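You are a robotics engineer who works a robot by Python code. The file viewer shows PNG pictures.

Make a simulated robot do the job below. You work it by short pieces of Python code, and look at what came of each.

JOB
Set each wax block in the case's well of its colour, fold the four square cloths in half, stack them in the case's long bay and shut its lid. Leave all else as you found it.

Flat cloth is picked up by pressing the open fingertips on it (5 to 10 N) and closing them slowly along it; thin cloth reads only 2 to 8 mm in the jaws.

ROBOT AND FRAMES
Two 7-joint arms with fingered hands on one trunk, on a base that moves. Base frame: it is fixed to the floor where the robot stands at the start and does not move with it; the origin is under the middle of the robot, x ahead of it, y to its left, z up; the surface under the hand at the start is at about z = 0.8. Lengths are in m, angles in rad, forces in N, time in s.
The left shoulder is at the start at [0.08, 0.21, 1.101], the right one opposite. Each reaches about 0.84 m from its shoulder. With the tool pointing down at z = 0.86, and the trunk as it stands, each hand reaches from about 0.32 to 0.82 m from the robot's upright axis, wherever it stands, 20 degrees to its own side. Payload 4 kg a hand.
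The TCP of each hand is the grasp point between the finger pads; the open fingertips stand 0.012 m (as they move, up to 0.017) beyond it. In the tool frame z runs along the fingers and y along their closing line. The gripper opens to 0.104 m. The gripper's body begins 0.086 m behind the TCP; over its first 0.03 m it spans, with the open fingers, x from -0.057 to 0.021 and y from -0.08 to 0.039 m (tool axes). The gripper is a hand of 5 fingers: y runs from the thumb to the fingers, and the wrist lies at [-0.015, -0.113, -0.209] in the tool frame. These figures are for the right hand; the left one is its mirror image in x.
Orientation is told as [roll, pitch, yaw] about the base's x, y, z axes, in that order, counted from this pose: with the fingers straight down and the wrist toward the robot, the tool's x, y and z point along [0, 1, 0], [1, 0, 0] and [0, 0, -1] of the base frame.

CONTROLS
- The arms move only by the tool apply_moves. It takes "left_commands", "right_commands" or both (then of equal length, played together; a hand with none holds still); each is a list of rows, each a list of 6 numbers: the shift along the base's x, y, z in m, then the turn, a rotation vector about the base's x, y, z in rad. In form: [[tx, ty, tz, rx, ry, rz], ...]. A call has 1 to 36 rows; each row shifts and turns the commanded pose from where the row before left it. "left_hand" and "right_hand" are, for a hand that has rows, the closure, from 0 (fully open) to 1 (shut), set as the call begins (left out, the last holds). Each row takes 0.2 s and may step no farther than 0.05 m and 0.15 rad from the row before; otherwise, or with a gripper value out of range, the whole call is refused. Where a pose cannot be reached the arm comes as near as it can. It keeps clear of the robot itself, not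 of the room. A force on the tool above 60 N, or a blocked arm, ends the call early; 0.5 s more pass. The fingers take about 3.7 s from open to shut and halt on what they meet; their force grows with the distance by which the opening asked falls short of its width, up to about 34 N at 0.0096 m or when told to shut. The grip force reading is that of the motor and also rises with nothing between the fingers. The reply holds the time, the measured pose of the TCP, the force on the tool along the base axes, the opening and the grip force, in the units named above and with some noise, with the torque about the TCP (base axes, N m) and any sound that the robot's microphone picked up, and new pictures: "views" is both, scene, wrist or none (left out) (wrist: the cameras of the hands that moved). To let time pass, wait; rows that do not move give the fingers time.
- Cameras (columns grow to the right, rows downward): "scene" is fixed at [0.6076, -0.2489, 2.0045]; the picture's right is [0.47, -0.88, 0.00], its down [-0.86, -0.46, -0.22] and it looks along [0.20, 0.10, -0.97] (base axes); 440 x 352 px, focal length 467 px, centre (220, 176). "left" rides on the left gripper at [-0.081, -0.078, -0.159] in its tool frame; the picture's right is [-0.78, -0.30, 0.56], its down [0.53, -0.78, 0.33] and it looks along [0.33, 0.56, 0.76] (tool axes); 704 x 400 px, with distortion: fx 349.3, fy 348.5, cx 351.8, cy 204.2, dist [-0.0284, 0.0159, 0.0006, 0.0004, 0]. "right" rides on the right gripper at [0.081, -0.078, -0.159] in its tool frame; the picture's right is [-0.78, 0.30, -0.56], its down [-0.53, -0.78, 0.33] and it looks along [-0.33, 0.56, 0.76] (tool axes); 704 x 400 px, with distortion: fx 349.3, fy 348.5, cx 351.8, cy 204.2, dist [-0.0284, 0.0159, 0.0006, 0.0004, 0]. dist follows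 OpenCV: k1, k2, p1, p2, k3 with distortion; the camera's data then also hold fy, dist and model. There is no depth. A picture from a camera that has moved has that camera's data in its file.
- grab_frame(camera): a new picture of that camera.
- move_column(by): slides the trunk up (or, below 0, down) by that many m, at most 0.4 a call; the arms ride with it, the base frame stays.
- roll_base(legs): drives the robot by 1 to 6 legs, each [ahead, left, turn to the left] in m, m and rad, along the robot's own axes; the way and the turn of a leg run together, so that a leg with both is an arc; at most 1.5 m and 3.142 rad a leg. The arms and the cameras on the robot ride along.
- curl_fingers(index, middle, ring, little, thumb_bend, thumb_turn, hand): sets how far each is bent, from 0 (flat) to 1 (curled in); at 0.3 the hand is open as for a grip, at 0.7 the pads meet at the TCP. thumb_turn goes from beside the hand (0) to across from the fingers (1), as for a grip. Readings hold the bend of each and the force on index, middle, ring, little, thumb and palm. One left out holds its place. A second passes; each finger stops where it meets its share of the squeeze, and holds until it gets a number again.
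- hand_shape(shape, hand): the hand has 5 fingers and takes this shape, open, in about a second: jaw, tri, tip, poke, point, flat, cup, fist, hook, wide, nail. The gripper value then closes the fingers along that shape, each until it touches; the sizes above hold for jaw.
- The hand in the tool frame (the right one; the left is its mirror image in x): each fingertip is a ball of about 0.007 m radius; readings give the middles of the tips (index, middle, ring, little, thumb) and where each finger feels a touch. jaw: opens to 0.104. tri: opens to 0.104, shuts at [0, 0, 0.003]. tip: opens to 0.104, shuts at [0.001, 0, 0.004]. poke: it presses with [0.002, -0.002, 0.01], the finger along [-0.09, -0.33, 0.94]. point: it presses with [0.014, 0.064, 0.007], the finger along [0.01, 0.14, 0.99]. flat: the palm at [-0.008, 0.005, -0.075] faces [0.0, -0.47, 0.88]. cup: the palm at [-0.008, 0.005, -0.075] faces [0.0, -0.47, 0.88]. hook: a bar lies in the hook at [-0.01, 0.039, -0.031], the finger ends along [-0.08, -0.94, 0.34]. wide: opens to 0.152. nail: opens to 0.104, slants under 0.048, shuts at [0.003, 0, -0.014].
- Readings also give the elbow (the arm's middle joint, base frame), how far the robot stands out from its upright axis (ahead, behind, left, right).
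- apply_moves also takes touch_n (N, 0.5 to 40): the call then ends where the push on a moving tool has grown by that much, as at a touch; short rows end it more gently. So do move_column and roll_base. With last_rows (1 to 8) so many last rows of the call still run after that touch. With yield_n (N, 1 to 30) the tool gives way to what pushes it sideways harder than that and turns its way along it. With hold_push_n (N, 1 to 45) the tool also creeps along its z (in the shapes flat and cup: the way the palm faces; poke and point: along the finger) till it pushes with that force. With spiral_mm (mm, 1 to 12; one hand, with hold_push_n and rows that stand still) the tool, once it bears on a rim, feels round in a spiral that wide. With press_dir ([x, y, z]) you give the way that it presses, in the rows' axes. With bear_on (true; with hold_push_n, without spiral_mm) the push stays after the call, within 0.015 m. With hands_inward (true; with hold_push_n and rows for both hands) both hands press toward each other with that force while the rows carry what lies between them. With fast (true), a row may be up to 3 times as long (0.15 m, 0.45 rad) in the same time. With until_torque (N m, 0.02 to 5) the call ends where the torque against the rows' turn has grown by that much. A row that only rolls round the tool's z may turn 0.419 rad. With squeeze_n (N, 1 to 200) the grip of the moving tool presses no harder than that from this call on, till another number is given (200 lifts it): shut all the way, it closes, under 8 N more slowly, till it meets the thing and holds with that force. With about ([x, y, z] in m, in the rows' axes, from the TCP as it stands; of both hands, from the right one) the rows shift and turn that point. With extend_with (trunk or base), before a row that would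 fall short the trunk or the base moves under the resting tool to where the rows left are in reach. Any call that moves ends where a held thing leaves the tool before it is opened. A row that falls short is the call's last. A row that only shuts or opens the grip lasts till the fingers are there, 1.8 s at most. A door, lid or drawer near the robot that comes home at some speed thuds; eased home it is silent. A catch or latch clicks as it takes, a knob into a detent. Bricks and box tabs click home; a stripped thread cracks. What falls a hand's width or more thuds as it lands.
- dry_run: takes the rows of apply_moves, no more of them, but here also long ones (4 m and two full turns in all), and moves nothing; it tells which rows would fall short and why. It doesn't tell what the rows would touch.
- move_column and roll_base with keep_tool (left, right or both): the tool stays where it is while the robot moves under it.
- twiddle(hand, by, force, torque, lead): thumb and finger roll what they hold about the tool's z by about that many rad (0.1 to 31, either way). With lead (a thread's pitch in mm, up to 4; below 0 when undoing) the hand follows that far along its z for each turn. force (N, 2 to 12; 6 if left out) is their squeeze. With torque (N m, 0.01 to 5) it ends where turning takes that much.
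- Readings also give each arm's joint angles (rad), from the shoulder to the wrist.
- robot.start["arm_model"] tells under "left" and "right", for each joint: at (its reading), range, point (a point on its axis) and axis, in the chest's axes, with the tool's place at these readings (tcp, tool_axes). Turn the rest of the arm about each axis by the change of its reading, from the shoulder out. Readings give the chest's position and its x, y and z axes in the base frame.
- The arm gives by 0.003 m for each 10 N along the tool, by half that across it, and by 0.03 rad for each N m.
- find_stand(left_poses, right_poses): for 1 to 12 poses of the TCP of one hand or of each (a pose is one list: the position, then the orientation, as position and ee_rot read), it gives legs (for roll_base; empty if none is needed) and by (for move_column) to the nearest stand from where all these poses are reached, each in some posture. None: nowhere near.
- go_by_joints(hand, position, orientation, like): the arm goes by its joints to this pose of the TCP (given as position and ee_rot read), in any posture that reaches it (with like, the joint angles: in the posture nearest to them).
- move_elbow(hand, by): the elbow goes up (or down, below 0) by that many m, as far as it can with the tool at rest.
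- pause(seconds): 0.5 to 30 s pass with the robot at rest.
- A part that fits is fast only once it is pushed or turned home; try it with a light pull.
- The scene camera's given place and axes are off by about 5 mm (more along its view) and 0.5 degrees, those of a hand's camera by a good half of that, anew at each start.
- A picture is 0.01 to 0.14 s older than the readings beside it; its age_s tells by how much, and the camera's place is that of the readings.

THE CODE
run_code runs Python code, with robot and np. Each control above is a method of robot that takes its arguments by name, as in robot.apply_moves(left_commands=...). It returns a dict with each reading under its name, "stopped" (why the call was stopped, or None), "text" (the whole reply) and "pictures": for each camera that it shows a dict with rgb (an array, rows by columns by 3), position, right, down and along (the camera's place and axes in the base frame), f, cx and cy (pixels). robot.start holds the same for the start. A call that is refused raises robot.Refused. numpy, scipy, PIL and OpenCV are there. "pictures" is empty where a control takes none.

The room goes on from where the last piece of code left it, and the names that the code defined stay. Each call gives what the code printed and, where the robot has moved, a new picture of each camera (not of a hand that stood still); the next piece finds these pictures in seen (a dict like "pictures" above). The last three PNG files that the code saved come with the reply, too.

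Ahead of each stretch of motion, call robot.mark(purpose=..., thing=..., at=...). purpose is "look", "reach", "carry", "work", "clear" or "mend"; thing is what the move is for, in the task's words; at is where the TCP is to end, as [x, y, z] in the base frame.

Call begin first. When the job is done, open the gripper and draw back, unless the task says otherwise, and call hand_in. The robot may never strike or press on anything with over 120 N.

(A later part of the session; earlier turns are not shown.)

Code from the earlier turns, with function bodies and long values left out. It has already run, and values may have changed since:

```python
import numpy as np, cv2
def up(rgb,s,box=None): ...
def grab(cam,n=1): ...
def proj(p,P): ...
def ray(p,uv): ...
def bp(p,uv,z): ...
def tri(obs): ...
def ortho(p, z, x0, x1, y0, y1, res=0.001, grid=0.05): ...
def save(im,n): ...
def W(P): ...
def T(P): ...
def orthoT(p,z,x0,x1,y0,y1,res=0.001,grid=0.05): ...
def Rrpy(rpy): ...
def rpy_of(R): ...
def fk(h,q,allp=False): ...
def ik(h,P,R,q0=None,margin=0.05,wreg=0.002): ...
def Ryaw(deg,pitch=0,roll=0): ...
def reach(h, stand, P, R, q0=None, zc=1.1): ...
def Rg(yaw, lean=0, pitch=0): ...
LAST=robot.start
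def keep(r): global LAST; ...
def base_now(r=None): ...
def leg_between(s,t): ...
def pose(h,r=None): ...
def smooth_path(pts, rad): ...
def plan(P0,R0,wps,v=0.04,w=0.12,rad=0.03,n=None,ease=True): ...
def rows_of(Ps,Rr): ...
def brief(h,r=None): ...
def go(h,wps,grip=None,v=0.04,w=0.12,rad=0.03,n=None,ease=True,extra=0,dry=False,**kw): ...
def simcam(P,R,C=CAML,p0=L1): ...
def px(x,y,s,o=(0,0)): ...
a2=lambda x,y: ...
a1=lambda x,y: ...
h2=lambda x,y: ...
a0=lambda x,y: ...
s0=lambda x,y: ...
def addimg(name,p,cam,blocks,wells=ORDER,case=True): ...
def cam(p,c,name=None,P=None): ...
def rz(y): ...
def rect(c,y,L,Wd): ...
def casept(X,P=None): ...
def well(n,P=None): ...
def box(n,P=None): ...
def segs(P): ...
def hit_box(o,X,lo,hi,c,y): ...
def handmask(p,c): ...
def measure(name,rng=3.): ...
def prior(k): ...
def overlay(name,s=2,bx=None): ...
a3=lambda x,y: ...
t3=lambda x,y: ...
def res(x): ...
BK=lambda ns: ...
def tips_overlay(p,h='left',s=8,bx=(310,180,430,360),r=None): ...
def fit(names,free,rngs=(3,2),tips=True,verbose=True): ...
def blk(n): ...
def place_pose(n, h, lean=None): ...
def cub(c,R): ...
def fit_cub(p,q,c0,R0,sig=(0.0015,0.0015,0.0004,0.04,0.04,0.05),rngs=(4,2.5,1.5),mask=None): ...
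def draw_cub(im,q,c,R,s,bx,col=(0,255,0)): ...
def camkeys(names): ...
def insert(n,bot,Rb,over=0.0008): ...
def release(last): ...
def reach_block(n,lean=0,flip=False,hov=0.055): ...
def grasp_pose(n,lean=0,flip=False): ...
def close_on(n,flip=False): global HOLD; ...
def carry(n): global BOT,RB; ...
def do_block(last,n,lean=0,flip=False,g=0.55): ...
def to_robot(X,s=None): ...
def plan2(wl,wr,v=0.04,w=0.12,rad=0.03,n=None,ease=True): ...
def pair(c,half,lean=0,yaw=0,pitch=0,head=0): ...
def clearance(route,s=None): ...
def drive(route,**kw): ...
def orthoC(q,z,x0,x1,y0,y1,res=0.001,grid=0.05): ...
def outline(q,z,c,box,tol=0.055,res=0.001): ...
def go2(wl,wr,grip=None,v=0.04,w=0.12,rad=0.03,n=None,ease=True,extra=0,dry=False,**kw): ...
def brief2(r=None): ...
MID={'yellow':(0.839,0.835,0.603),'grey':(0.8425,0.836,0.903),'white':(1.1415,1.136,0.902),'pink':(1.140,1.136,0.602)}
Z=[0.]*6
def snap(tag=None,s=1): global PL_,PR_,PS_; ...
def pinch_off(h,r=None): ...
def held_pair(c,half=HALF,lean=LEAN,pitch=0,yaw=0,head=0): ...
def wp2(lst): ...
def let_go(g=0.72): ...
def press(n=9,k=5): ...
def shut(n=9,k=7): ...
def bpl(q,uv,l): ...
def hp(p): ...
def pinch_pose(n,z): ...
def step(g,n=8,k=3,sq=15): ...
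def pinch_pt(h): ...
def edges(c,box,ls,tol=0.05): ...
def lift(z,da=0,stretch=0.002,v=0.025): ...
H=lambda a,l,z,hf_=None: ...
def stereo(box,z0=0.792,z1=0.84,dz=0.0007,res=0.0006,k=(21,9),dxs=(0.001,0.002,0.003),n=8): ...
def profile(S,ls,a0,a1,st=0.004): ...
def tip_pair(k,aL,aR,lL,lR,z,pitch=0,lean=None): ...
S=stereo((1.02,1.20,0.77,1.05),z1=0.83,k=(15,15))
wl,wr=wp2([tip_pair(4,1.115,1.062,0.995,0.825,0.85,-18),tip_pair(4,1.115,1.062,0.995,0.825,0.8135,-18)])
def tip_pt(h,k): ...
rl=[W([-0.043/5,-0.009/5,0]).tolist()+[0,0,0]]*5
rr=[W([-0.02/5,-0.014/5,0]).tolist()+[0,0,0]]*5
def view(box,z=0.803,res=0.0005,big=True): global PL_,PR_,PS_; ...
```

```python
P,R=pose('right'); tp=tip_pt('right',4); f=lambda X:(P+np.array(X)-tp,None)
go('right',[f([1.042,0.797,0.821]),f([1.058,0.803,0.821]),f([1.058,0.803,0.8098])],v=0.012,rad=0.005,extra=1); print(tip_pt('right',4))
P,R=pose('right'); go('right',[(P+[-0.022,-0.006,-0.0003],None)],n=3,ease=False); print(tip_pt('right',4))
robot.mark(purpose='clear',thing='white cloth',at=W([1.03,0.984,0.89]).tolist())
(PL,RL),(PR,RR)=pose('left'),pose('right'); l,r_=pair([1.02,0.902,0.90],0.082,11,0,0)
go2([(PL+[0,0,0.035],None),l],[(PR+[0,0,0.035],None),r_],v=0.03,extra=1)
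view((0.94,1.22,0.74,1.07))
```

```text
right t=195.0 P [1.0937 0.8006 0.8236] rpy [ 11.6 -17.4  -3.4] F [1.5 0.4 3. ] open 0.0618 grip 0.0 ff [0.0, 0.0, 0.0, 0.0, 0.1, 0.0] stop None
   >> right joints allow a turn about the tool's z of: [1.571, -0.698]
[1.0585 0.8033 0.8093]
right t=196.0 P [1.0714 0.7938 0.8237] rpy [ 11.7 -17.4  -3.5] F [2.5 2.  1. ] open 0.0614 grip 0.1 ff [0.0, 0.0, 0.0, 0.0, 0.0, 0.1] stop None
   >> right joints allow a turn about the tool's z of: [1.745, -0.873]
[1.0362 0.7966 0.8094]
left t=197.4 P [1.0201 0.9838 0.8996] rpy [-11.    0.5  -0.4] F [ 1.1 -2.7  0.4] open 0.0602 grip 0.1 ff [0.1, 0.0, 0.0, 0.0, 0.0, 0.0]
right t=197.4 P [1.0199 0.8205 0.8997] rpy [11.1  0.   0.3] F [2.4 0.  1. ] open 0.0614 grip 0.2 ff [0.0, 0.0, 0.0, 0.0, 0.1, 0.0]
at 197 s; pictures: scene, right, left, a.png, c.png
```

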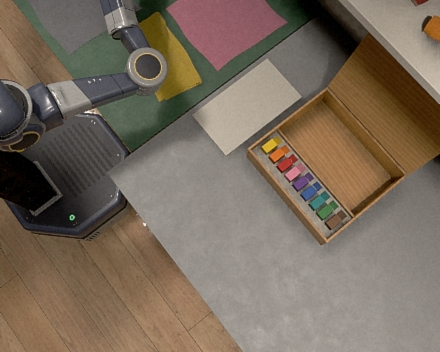

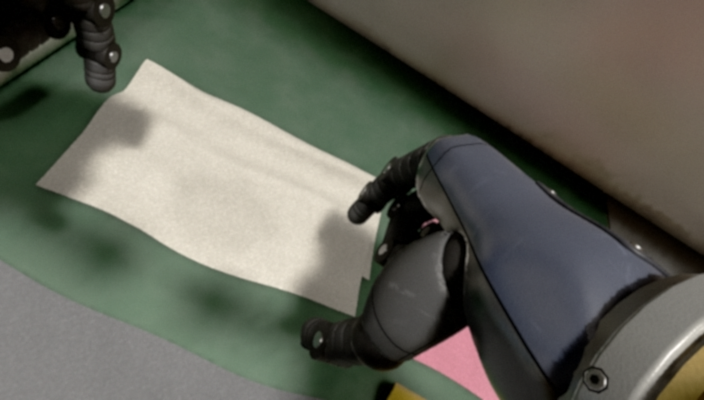

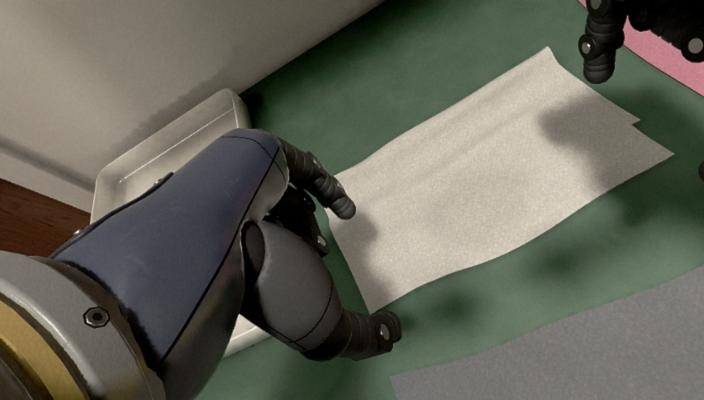

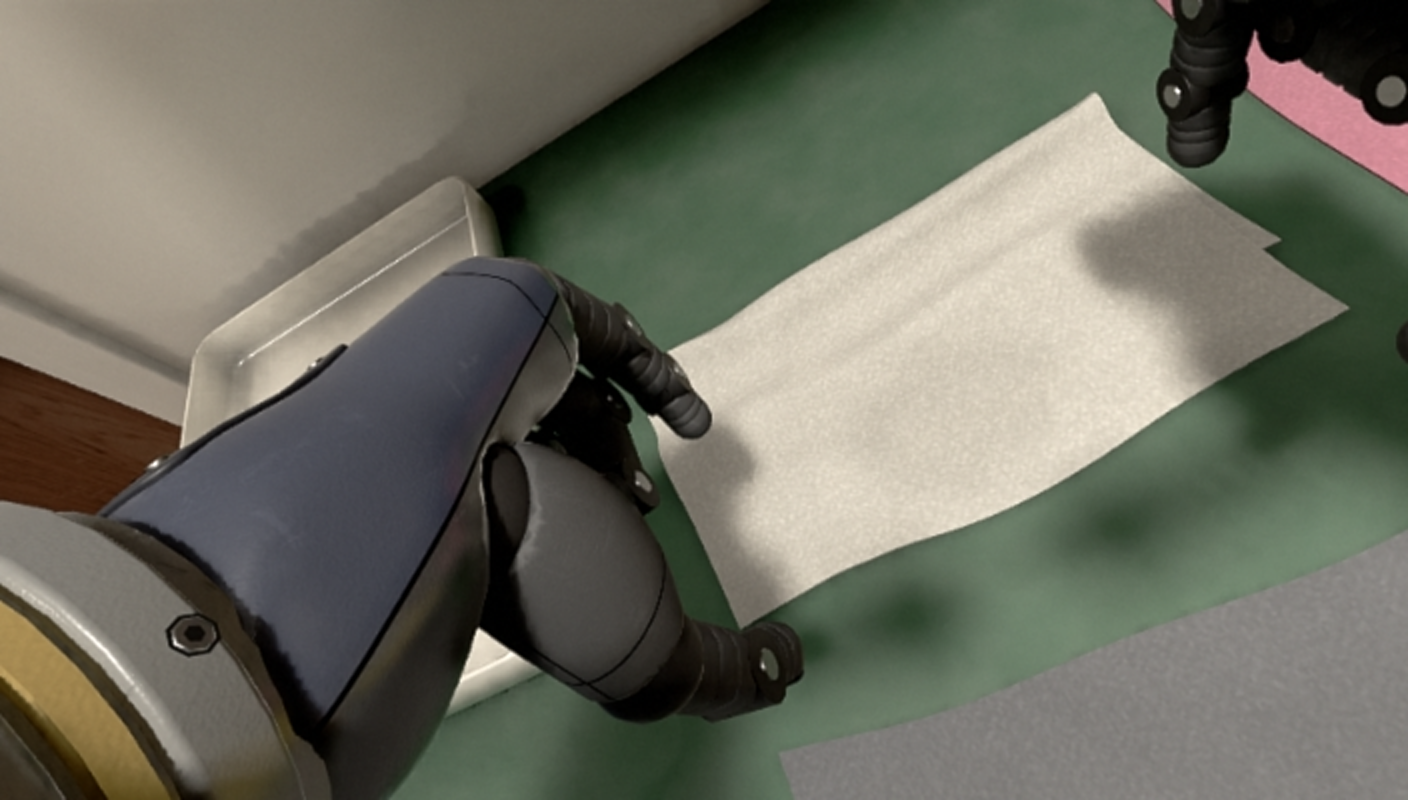

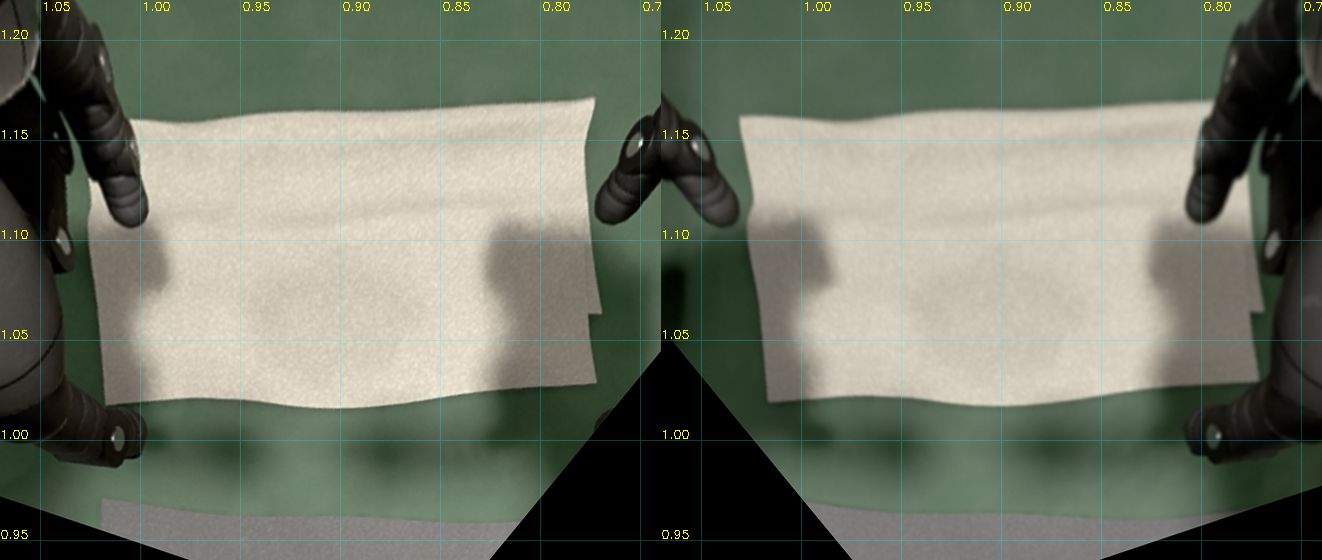

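```python
MID['grey']=(0.850,0.843,0.903); HALF=0.082; LEAN=11
def pinch_pose(n,z,pit=0.9):
    aL,aR,l=MID[n]; return (np.array([aL,l+HALF,z]),Rg(0,-LEAN,pit)),(np.array([aR,l-HALF,z]),Rg(0,LEAN,pit))
robot.mark(purpose='reach',thing='grey cloth',at=W(pinch_pose('grey',0.812)[0][0]).tolist())
wl,wr=wp2([pinch_pose('grey',0.87),pinch_pose('grey',0.815)])
t=go2(wl,wr,dry=True); assert 'every row is in reach' in t
r=go2(wl,wr,grip=0.47,extra=2); T0={h:(T(r[h+'_ft_force']),T(r[h+'_ft_torque'])) for h in('left','right')}
robot.mark(purpose='work',thing='grey cloth',at=W([0.93,0.985,0.822]).tolist())
def balance():
    for h in('left','right'): print(h,'dF',np.round(T(LAST[h+'_ft_force'])-T0[h][0],1),'dT',np.round(T(LAST[h+'_ft_torque'])-T0[h][1],2),'tips z',round(tip_pt(h,0)[2],4),round(tip_pt(h,4)[2],4))
press(11); balance()
```

```text
7 ['every row is in reach']
left t=199.2 P [0.8495 0.985  0.8152] rpy [-11.    0.4  -0.3] F [-0.4 -2.8  2. ] open 0.0547 grip 0.1 ff [0.0, 0.1, 0.0, 0.0, 0.0, 0.0]
right t=199.2 P [0.8429 0.8218 0.8149] rpy [10.9  0.5  0.2] F [2.4 2.1 1.6] open 0.0547 grip 0.1 ff [0.0, 0.1, 0.0, 0.1, 0.1, 0.0]
left t=200.7 P [0.8493 0.9847 0.8122] rpy [-11.1   0.5  -0.1] F [ 1.3 -2.1  9.7] open 0.056 grip 0.1 ff [0.2, 0.0, 0.0, 0.1, 0.9, 0.0]
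right t=200.7 P [0.843  0.8217 0.8113] rpy [11.1  0.2  0.3] F [ 1.2  3.3 12.1] open 0.055 grip 0.0 ff [0.0, 0.1, 0.0, 0.0, 4.1, 0.1]
left dF [1.7 0.6 7.7] dT [-0.14  0.09 -0.24] tips z 0.808 0.8102
right dF [-1.2  1.2 10.5] dT [-0.09 -0.05  0.  ] tips z 0.8072 0.808
at 201 s; pictures: scene, right, left
```

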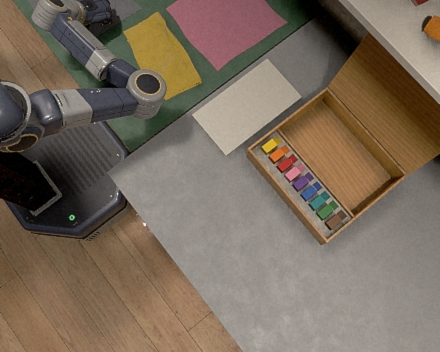

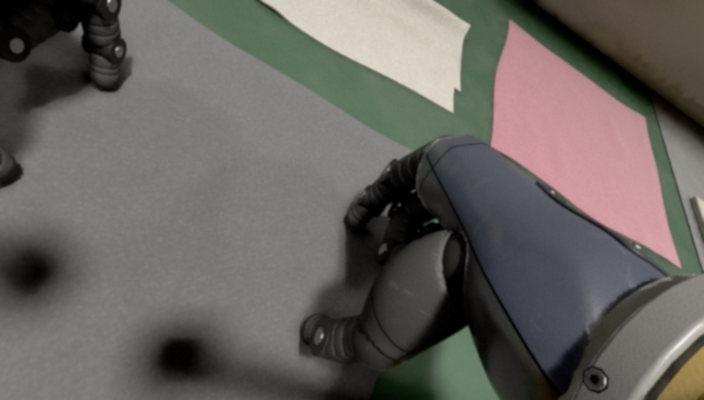

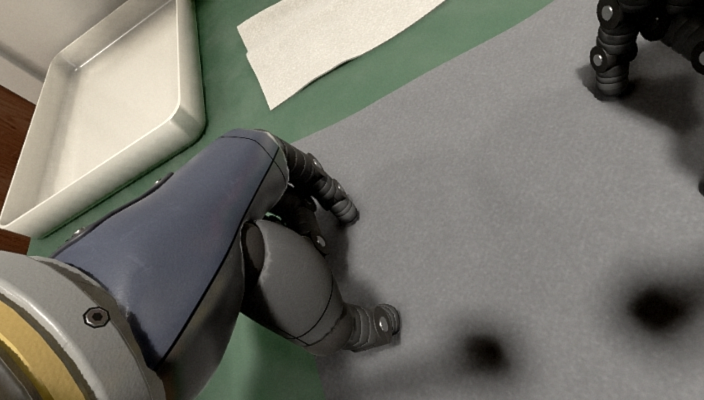

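```python
r=keep(robot.apply_moves(left_commands=[Z]*3,right_commands=[[0,0,0]+W([0,0.012,0]).tolist()]+[Z]*2,hold_push_n=10,press_dir=[0,0,-1])); brief2(); balance()
step(0.72,n=9,k=2); view((0.70,1.0,0.74,1.07))
```

```text
left t=201.8 P [0.8495 0.9851 0.8124] rpy [-11.1   0.2  -0.2] F [ 0.7 -1.9  7.6] open 0.0563 grip 0.0 ff [2.3, 0.0, 0.0, 0.0, 0.0, 0.0]
right t=201.8 P [0.8432 0.8217 0.8122] rpy [11.1  0.6  0.2] F [0.9 3.5 9. ] open 0.0547 grip 0.0 ff [0.0, 0.0, 0.0, 0.0, 0.1, 0.0]
left dF [1.  0.9 5.6] dT [-0.25 -0.34 -0.21] tips z 0.807 0.8102
right dF [-1.5  1.4  7.4] dT [ 0.09 -0.26  0.05] tips z 0.8069 0.8093
left t=204.1 P [0.8489 0.9847 0.811 ] rpy [-11.2   0.3  -0.1] F [ 0.6 -0.8 11.3] open 0.0157 grip 0.4 ff [0.0, 0.1, 0.1, 0.1, 0.5, 0.1]
right t=204.1 P [0.8421 0.822  0.8117] rpy [11.2  1.   0.1] F [ 1.   2.4 10.9] open 0.0269 grip 0.1 ff [0.0, 0.1, 0.1, 0.0, 0.1, 0.0]
[[-0.0007, 0.0102, 0.0026], [-0.0006, -0.0112, 0.0016]] [[0.0004, 0.0177, 0.0038], [-0.0001, -0.0237, 0.0029]]
at 204 s; pictures: scene, right, left, a.png, c.png
```

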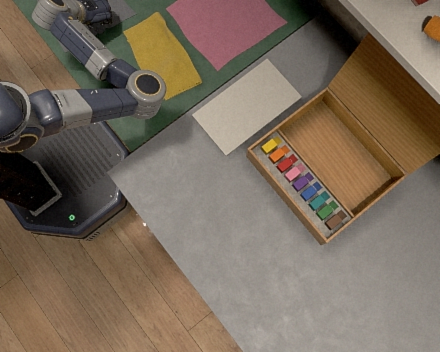

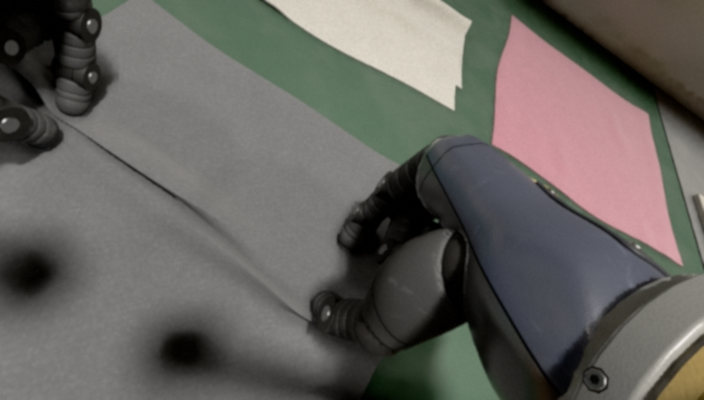

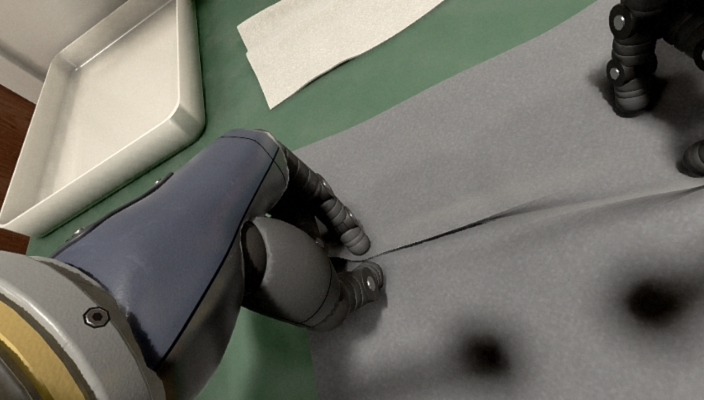

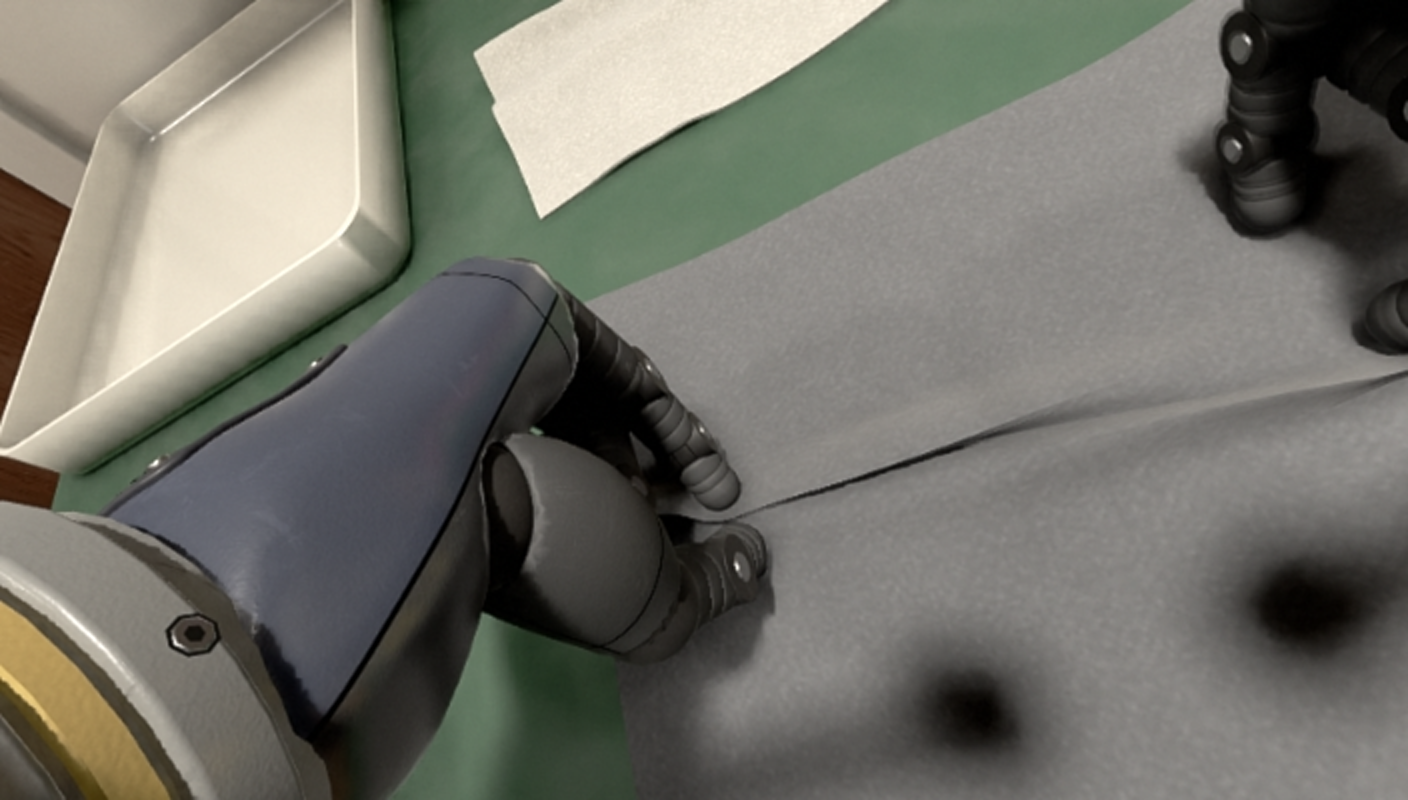

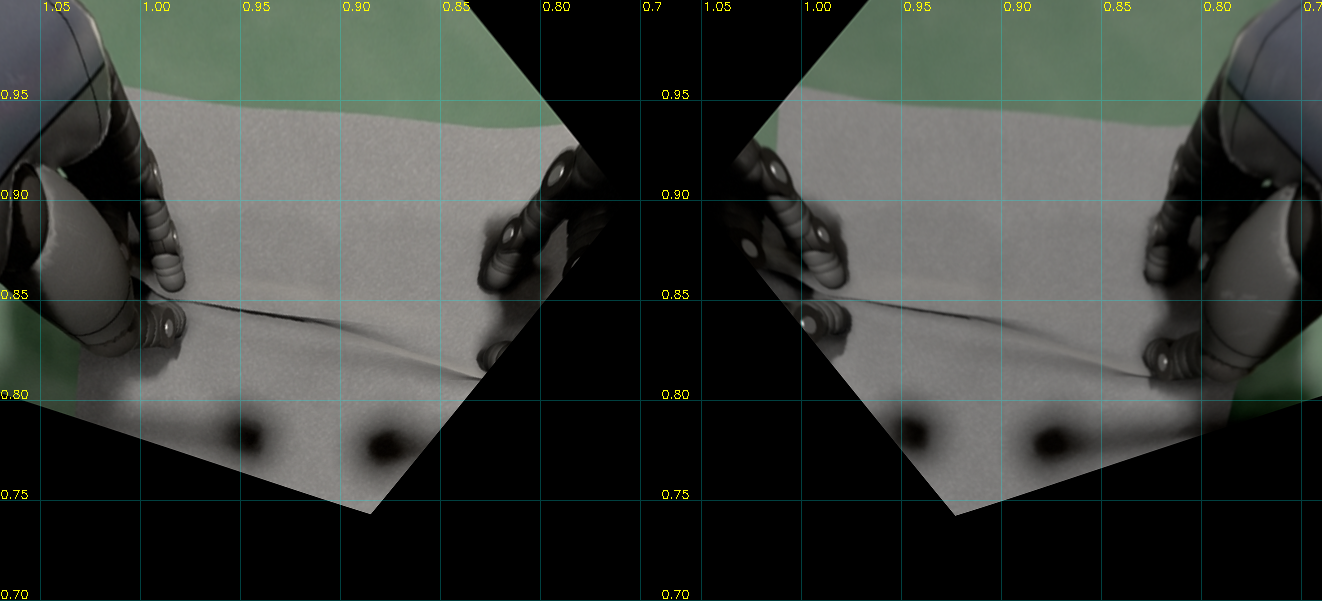

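```python
robot.mark(purpose='mend',thing='grey cloth',at=W([0.825,0.821,0.812]).tolist())
P,R=pose('right'); Rr_=Rg(0,LEAN,0.5)
go('right',[(P+[0,0,0.022],Rr_)],n=2)
go('right',[([0.825,0.821,0.836],Rr_)],grip=0.40,n=2,extra=2)
go('right',[([0.825,0.821,0.8145],Rr_)],n=3)
r=keep(robot.apply_moves(left_commands=[Z]*5,right_commands=[[0,0,-0.002,0,0,0]]+[Z]*4,hold_push_n=10,press_dir=[0,0,-1])); brief2()
view((0.70,1.0,0.74,1.07))
```

```text
right t=206.1 P [0.8439 0.8219 0.8287] rpy [10.8  1.2  0.1] F [1.4 0.7 0.4] open 0.0304 grip 0.2 ff [0.0, 0.0, 0.0, 0.0, 0.0, 0.0] stop None
   >> right joints allow a turn about the tool's z of: [1.571, -1.222]
right t=207.1 P [0.825  0.8204 0.8358] rpy [10.8  0.5  0.1] F [ 2.3  0.7 -0.1] open 0.0614 grip 0.1 ff [0.0, 0.0, 0.0, 0.1, 0.1, 0.1] stop None
   >> right joints allow a turn about the tool's z of: [1.396, -1.222]
right t=208.1 P [0.8251 0.8213 0.8147] rpy [11.2  0.2  0.1] F [1.9 2.1 1.9] open 0.0614 grip 0.0 ff [0.0, 0.0, 0.0, 0.0, 0.1, 0.0] stop None
   >> right joints allow a turn about the tool's z of: [1.396, -1.222]
left t=209.6 P [0.8496 0.9846 0.8111] rpy [-11.1   0.3  -0. ] F [ 0.8  0.7 10.2] open 0.0157 grip 1.1 ff [0.0, 0.1, 0.0, 0.0, 0.2, 0.0]
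right t=209.6 P [0.8253 0.8205 0.8114] rpy [11.4  0.1  0. ] F [ 2.7  0.1 12.3] open 0.0627 grip 0.1 ff [0.0, 0.0, 0.1, 0.1, 9.5, 0.0]
at 210 s; pictures: scene, right, a.png, c.png
```

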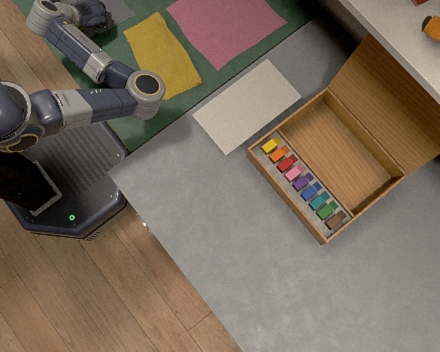

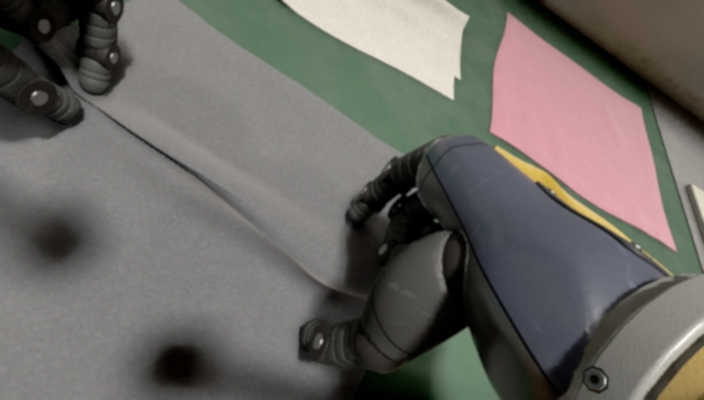

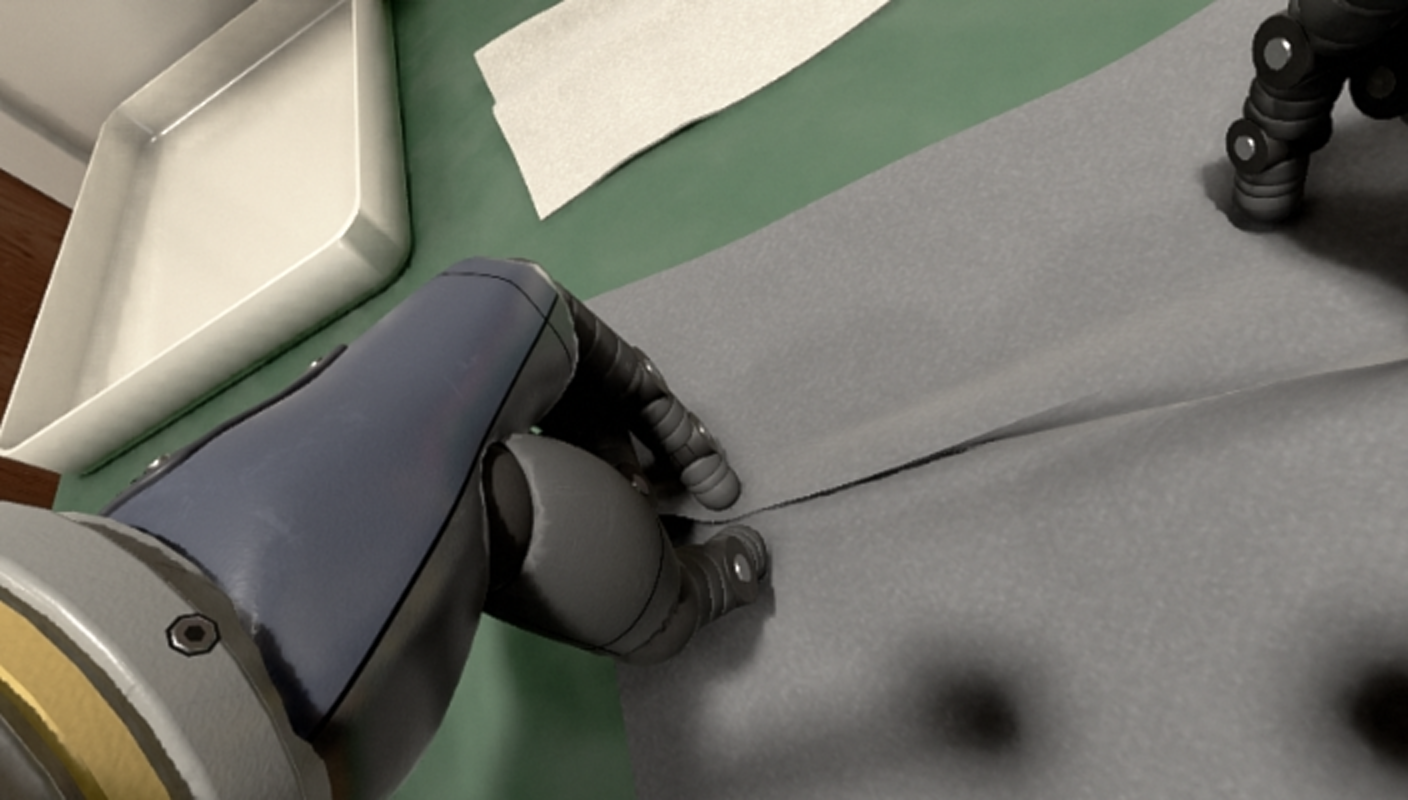

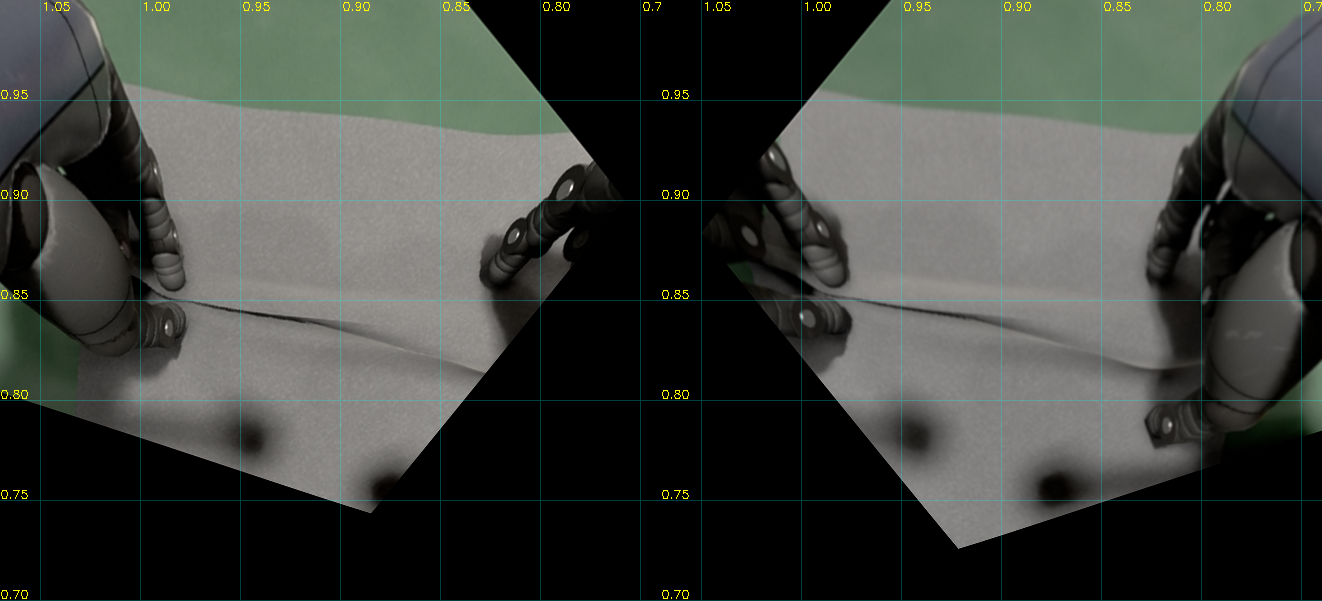

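```python
robot.mark(purpose='work',thing='grey cloth',at=W([0.93,0.985,0.822]).tolist())
r=keep(robot.apply_moves(left_commands=[Z]*5,right_commands=[[0,0,0]+W([0,0.006,0]).tolist()]+[Z]*4,left_hand=1.0,right_hand=1.0,hold_push_n=7,press_dir=[0,0,-1],squeeze_n=15)); brief2(); print(pinch_off('left'),pinch_off('right'))
view((0.70,1.0,0.74,1.07)); save(up(PR_['rgb'],2),'b.png')
```

```text
left t=211.1 P [0.8495 0.9842 0.8108] rpy [-11.2   0.4  -0.1] F [ 1.4 -3.4  7.1] open 0.0058 grip 14.3 ff [0.1, 0.0, 0.1, 0.0, 0.0, 0.0]
right t=211.1 P [0.8252 0.8208 0.8114] rpy [11.   0.4  0.2] F [-1.1  1.1  7. ] open 0.0458 grip 14.8 ff [0.0, 0.0, 0.0, 0.0, 5.6, 0.0]
[-0.001  -0.001   0.0017] [ 0.0004 -0.004   0.0026]
at 212 s; pictures: scene, right, left, a.png, c.png, b.png
```

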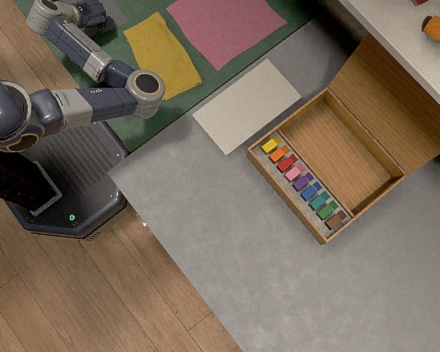

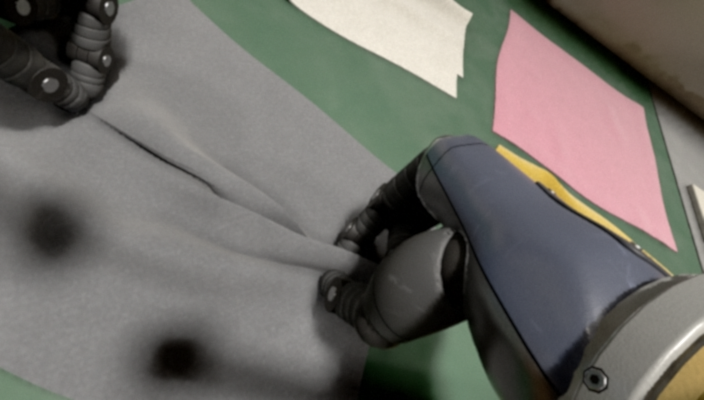

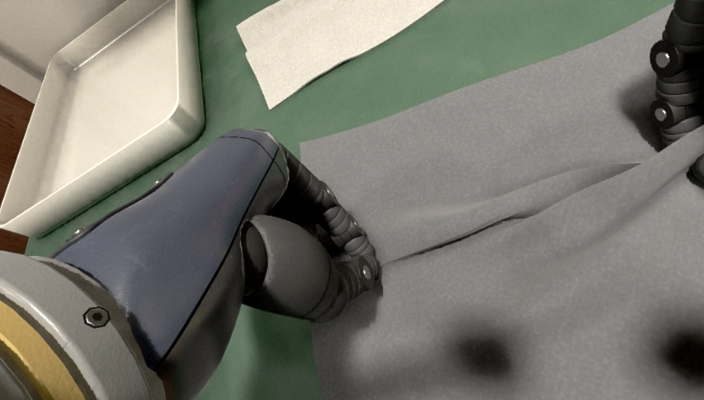

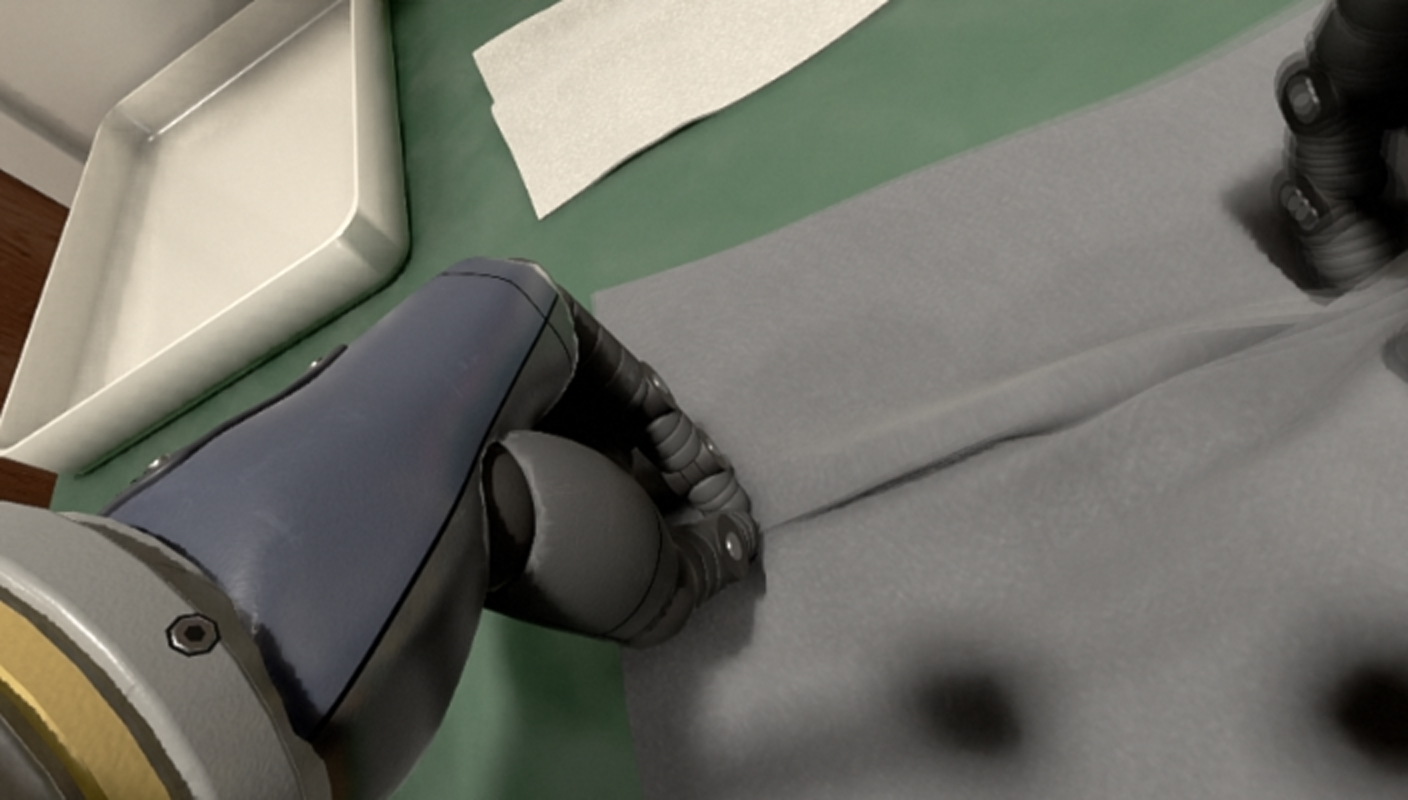

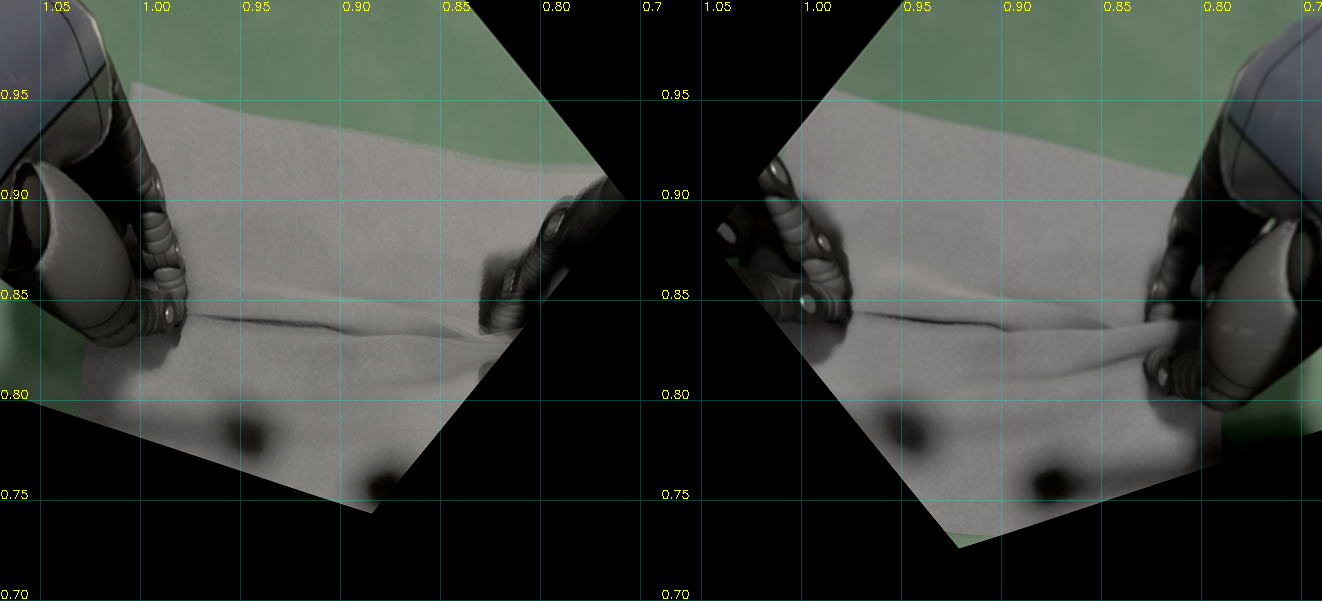

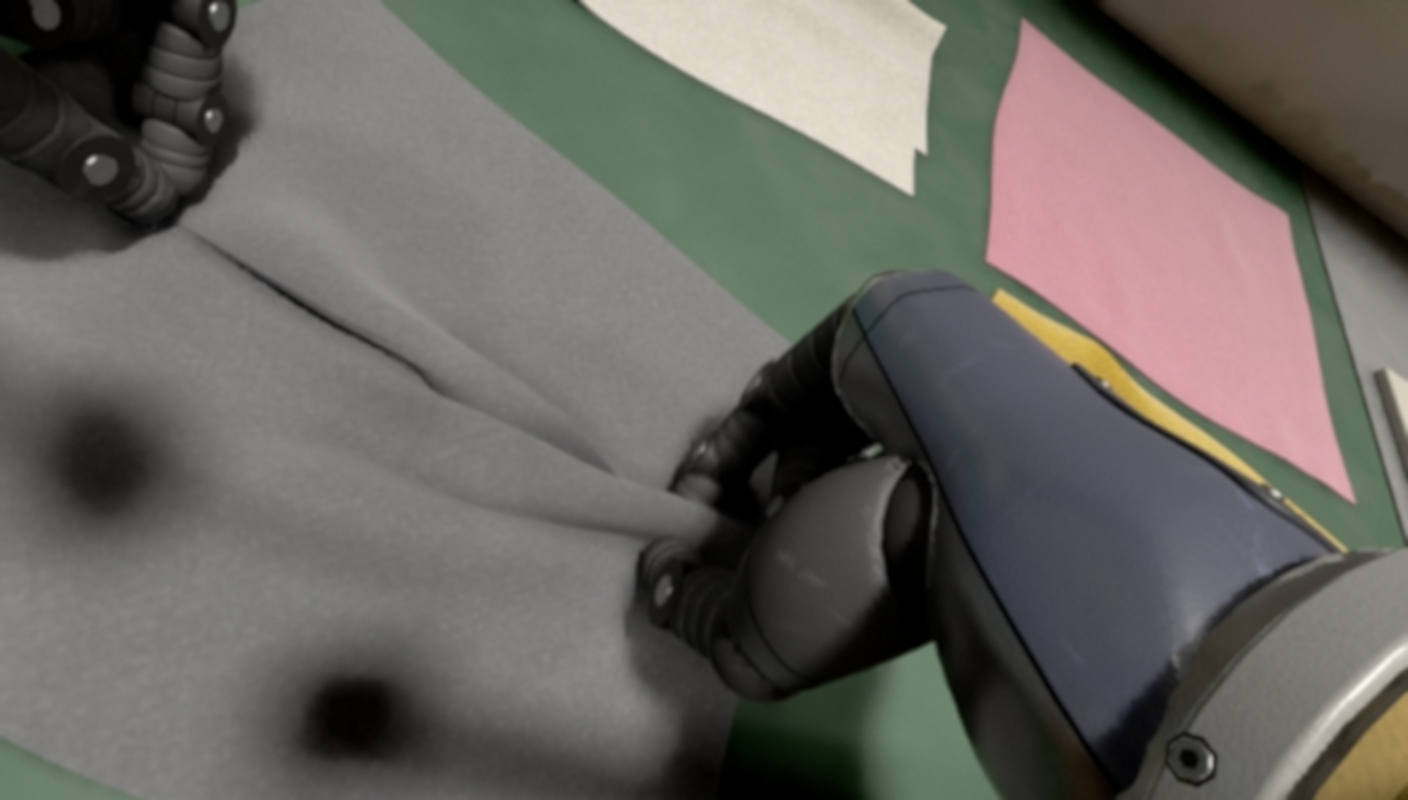

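```python
r=keep(robot.apply_moves(left_commands=[Z]*3,right_commands=[Z]*3)); brief2(); print(r['left_fingertips'][::4],r['right_fingertips'][::4])
PL_=grab('left',5); PR_=grab('right',5)
br=lambda im:(255*np.clip(im/170.,0,1)**0.7).astype(np.uint8)
save(br(np.hstack([up(PL_['rgb'],5,(300,190,440,330)),up(PR_['rgb'],5,(10,30,150,170))])),'a.png')
save(br(np.hstack([up(PR_['rgb'],5,(270,190,410,330)),up(PL_['rgb'],5,(564,80,704,220))])),'b.png')
```

```text
left t=213.1 P [0.8493 0.9844 0.8109] rpy [-11.2   0.4  -0.1] F [ 0.6 -3.1  8. ] open 0.0048 grip 14.6 ff [0.0, 0.0, 0.1, 0.0, 0.0, 0.0]
right t=213.1 P [0.8257 0.8209 0.8108] rpy [10.9  0.5  0.1] F [2.2 0.9 5.6] open 0.007 grip 14.3 ff [0.0, 0.0, 0.1, 0.1, 0.1, 0.0]
[[-0.0018, 0.0037, 0.0015], [0.0001, -0.0047, 0.0011]] [[0.0023, 0.0035, 0.0031], [0.0007, -0.0108, 0.0021]]
at 213 s; pictures: scene, right, a.png, b.png
```

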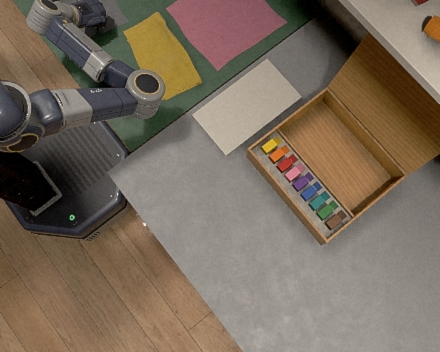

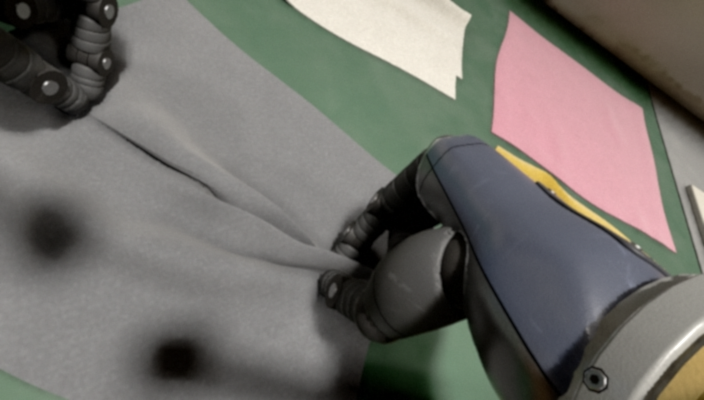

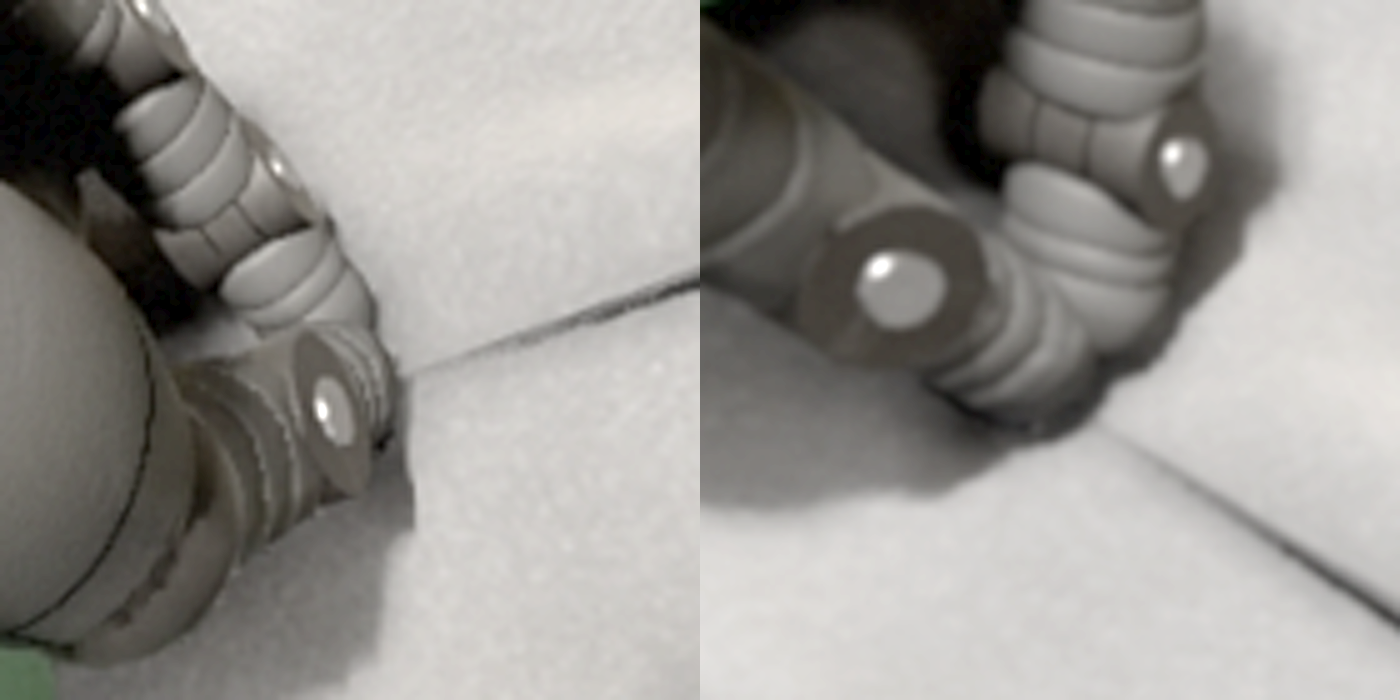

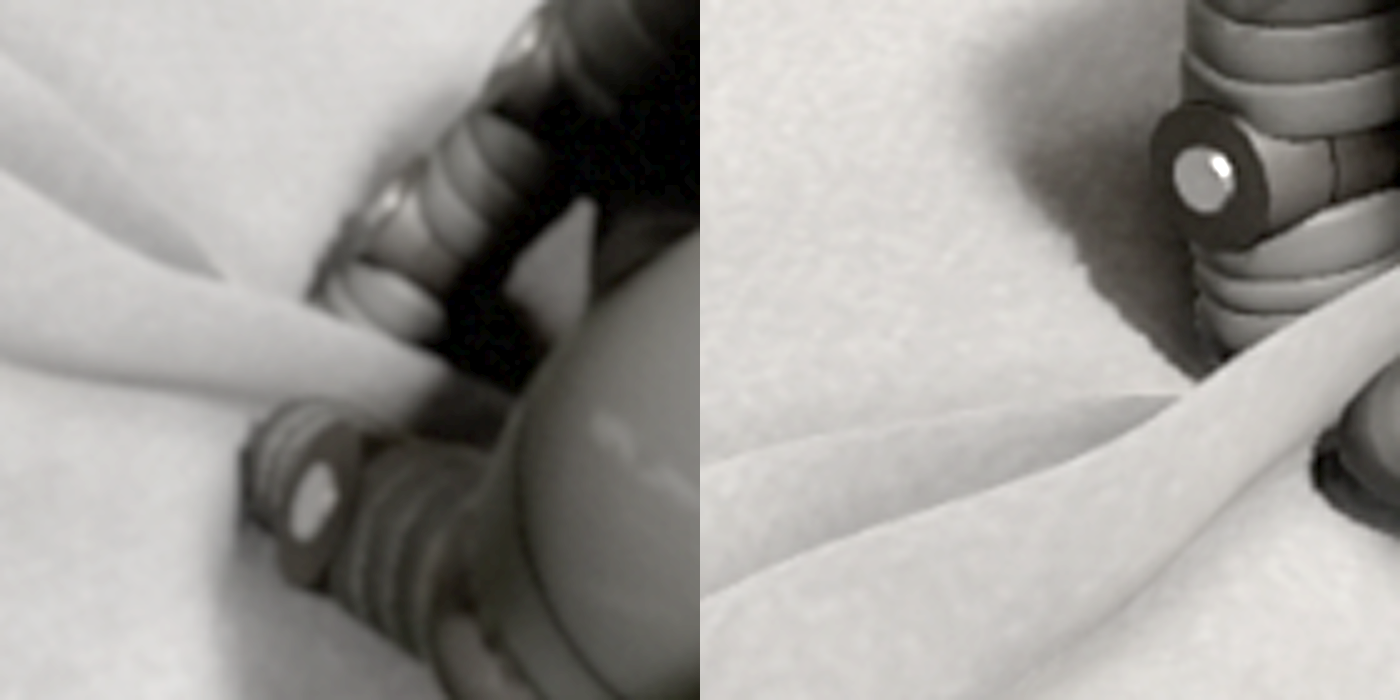

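```python
P,R=pose('left'); go('left',[(P+[0,0,0.024],None)],n=3,extra=1)
view((0.70,1.0,0.74,1.07)); save(br(up(PR_['rgb'],3,(0,0,400,330))),'b.png')
```

```text
left t=214.5 P [0.8496 0.985  0.8316] rpy [-11.1   0.6   0. ] F [ 0.4 -2.3  0.9] open 0.0 grip 9.5 ff [0.1, 0.0, 0.0, 0.0, 0.0, 0.0] stop stopped in row 4 (left hand): the held thing left the tool; the commanded pose is now the measured one
   >> left joints allow a turn about the tool's z of: [3.665, -2.094]
   >> stopped in row 4 (left hand): the held thing left the tool; the commanded pose is now the measured one
at 215 s; pictures: scene, left, a.png, c.png, b.png
```

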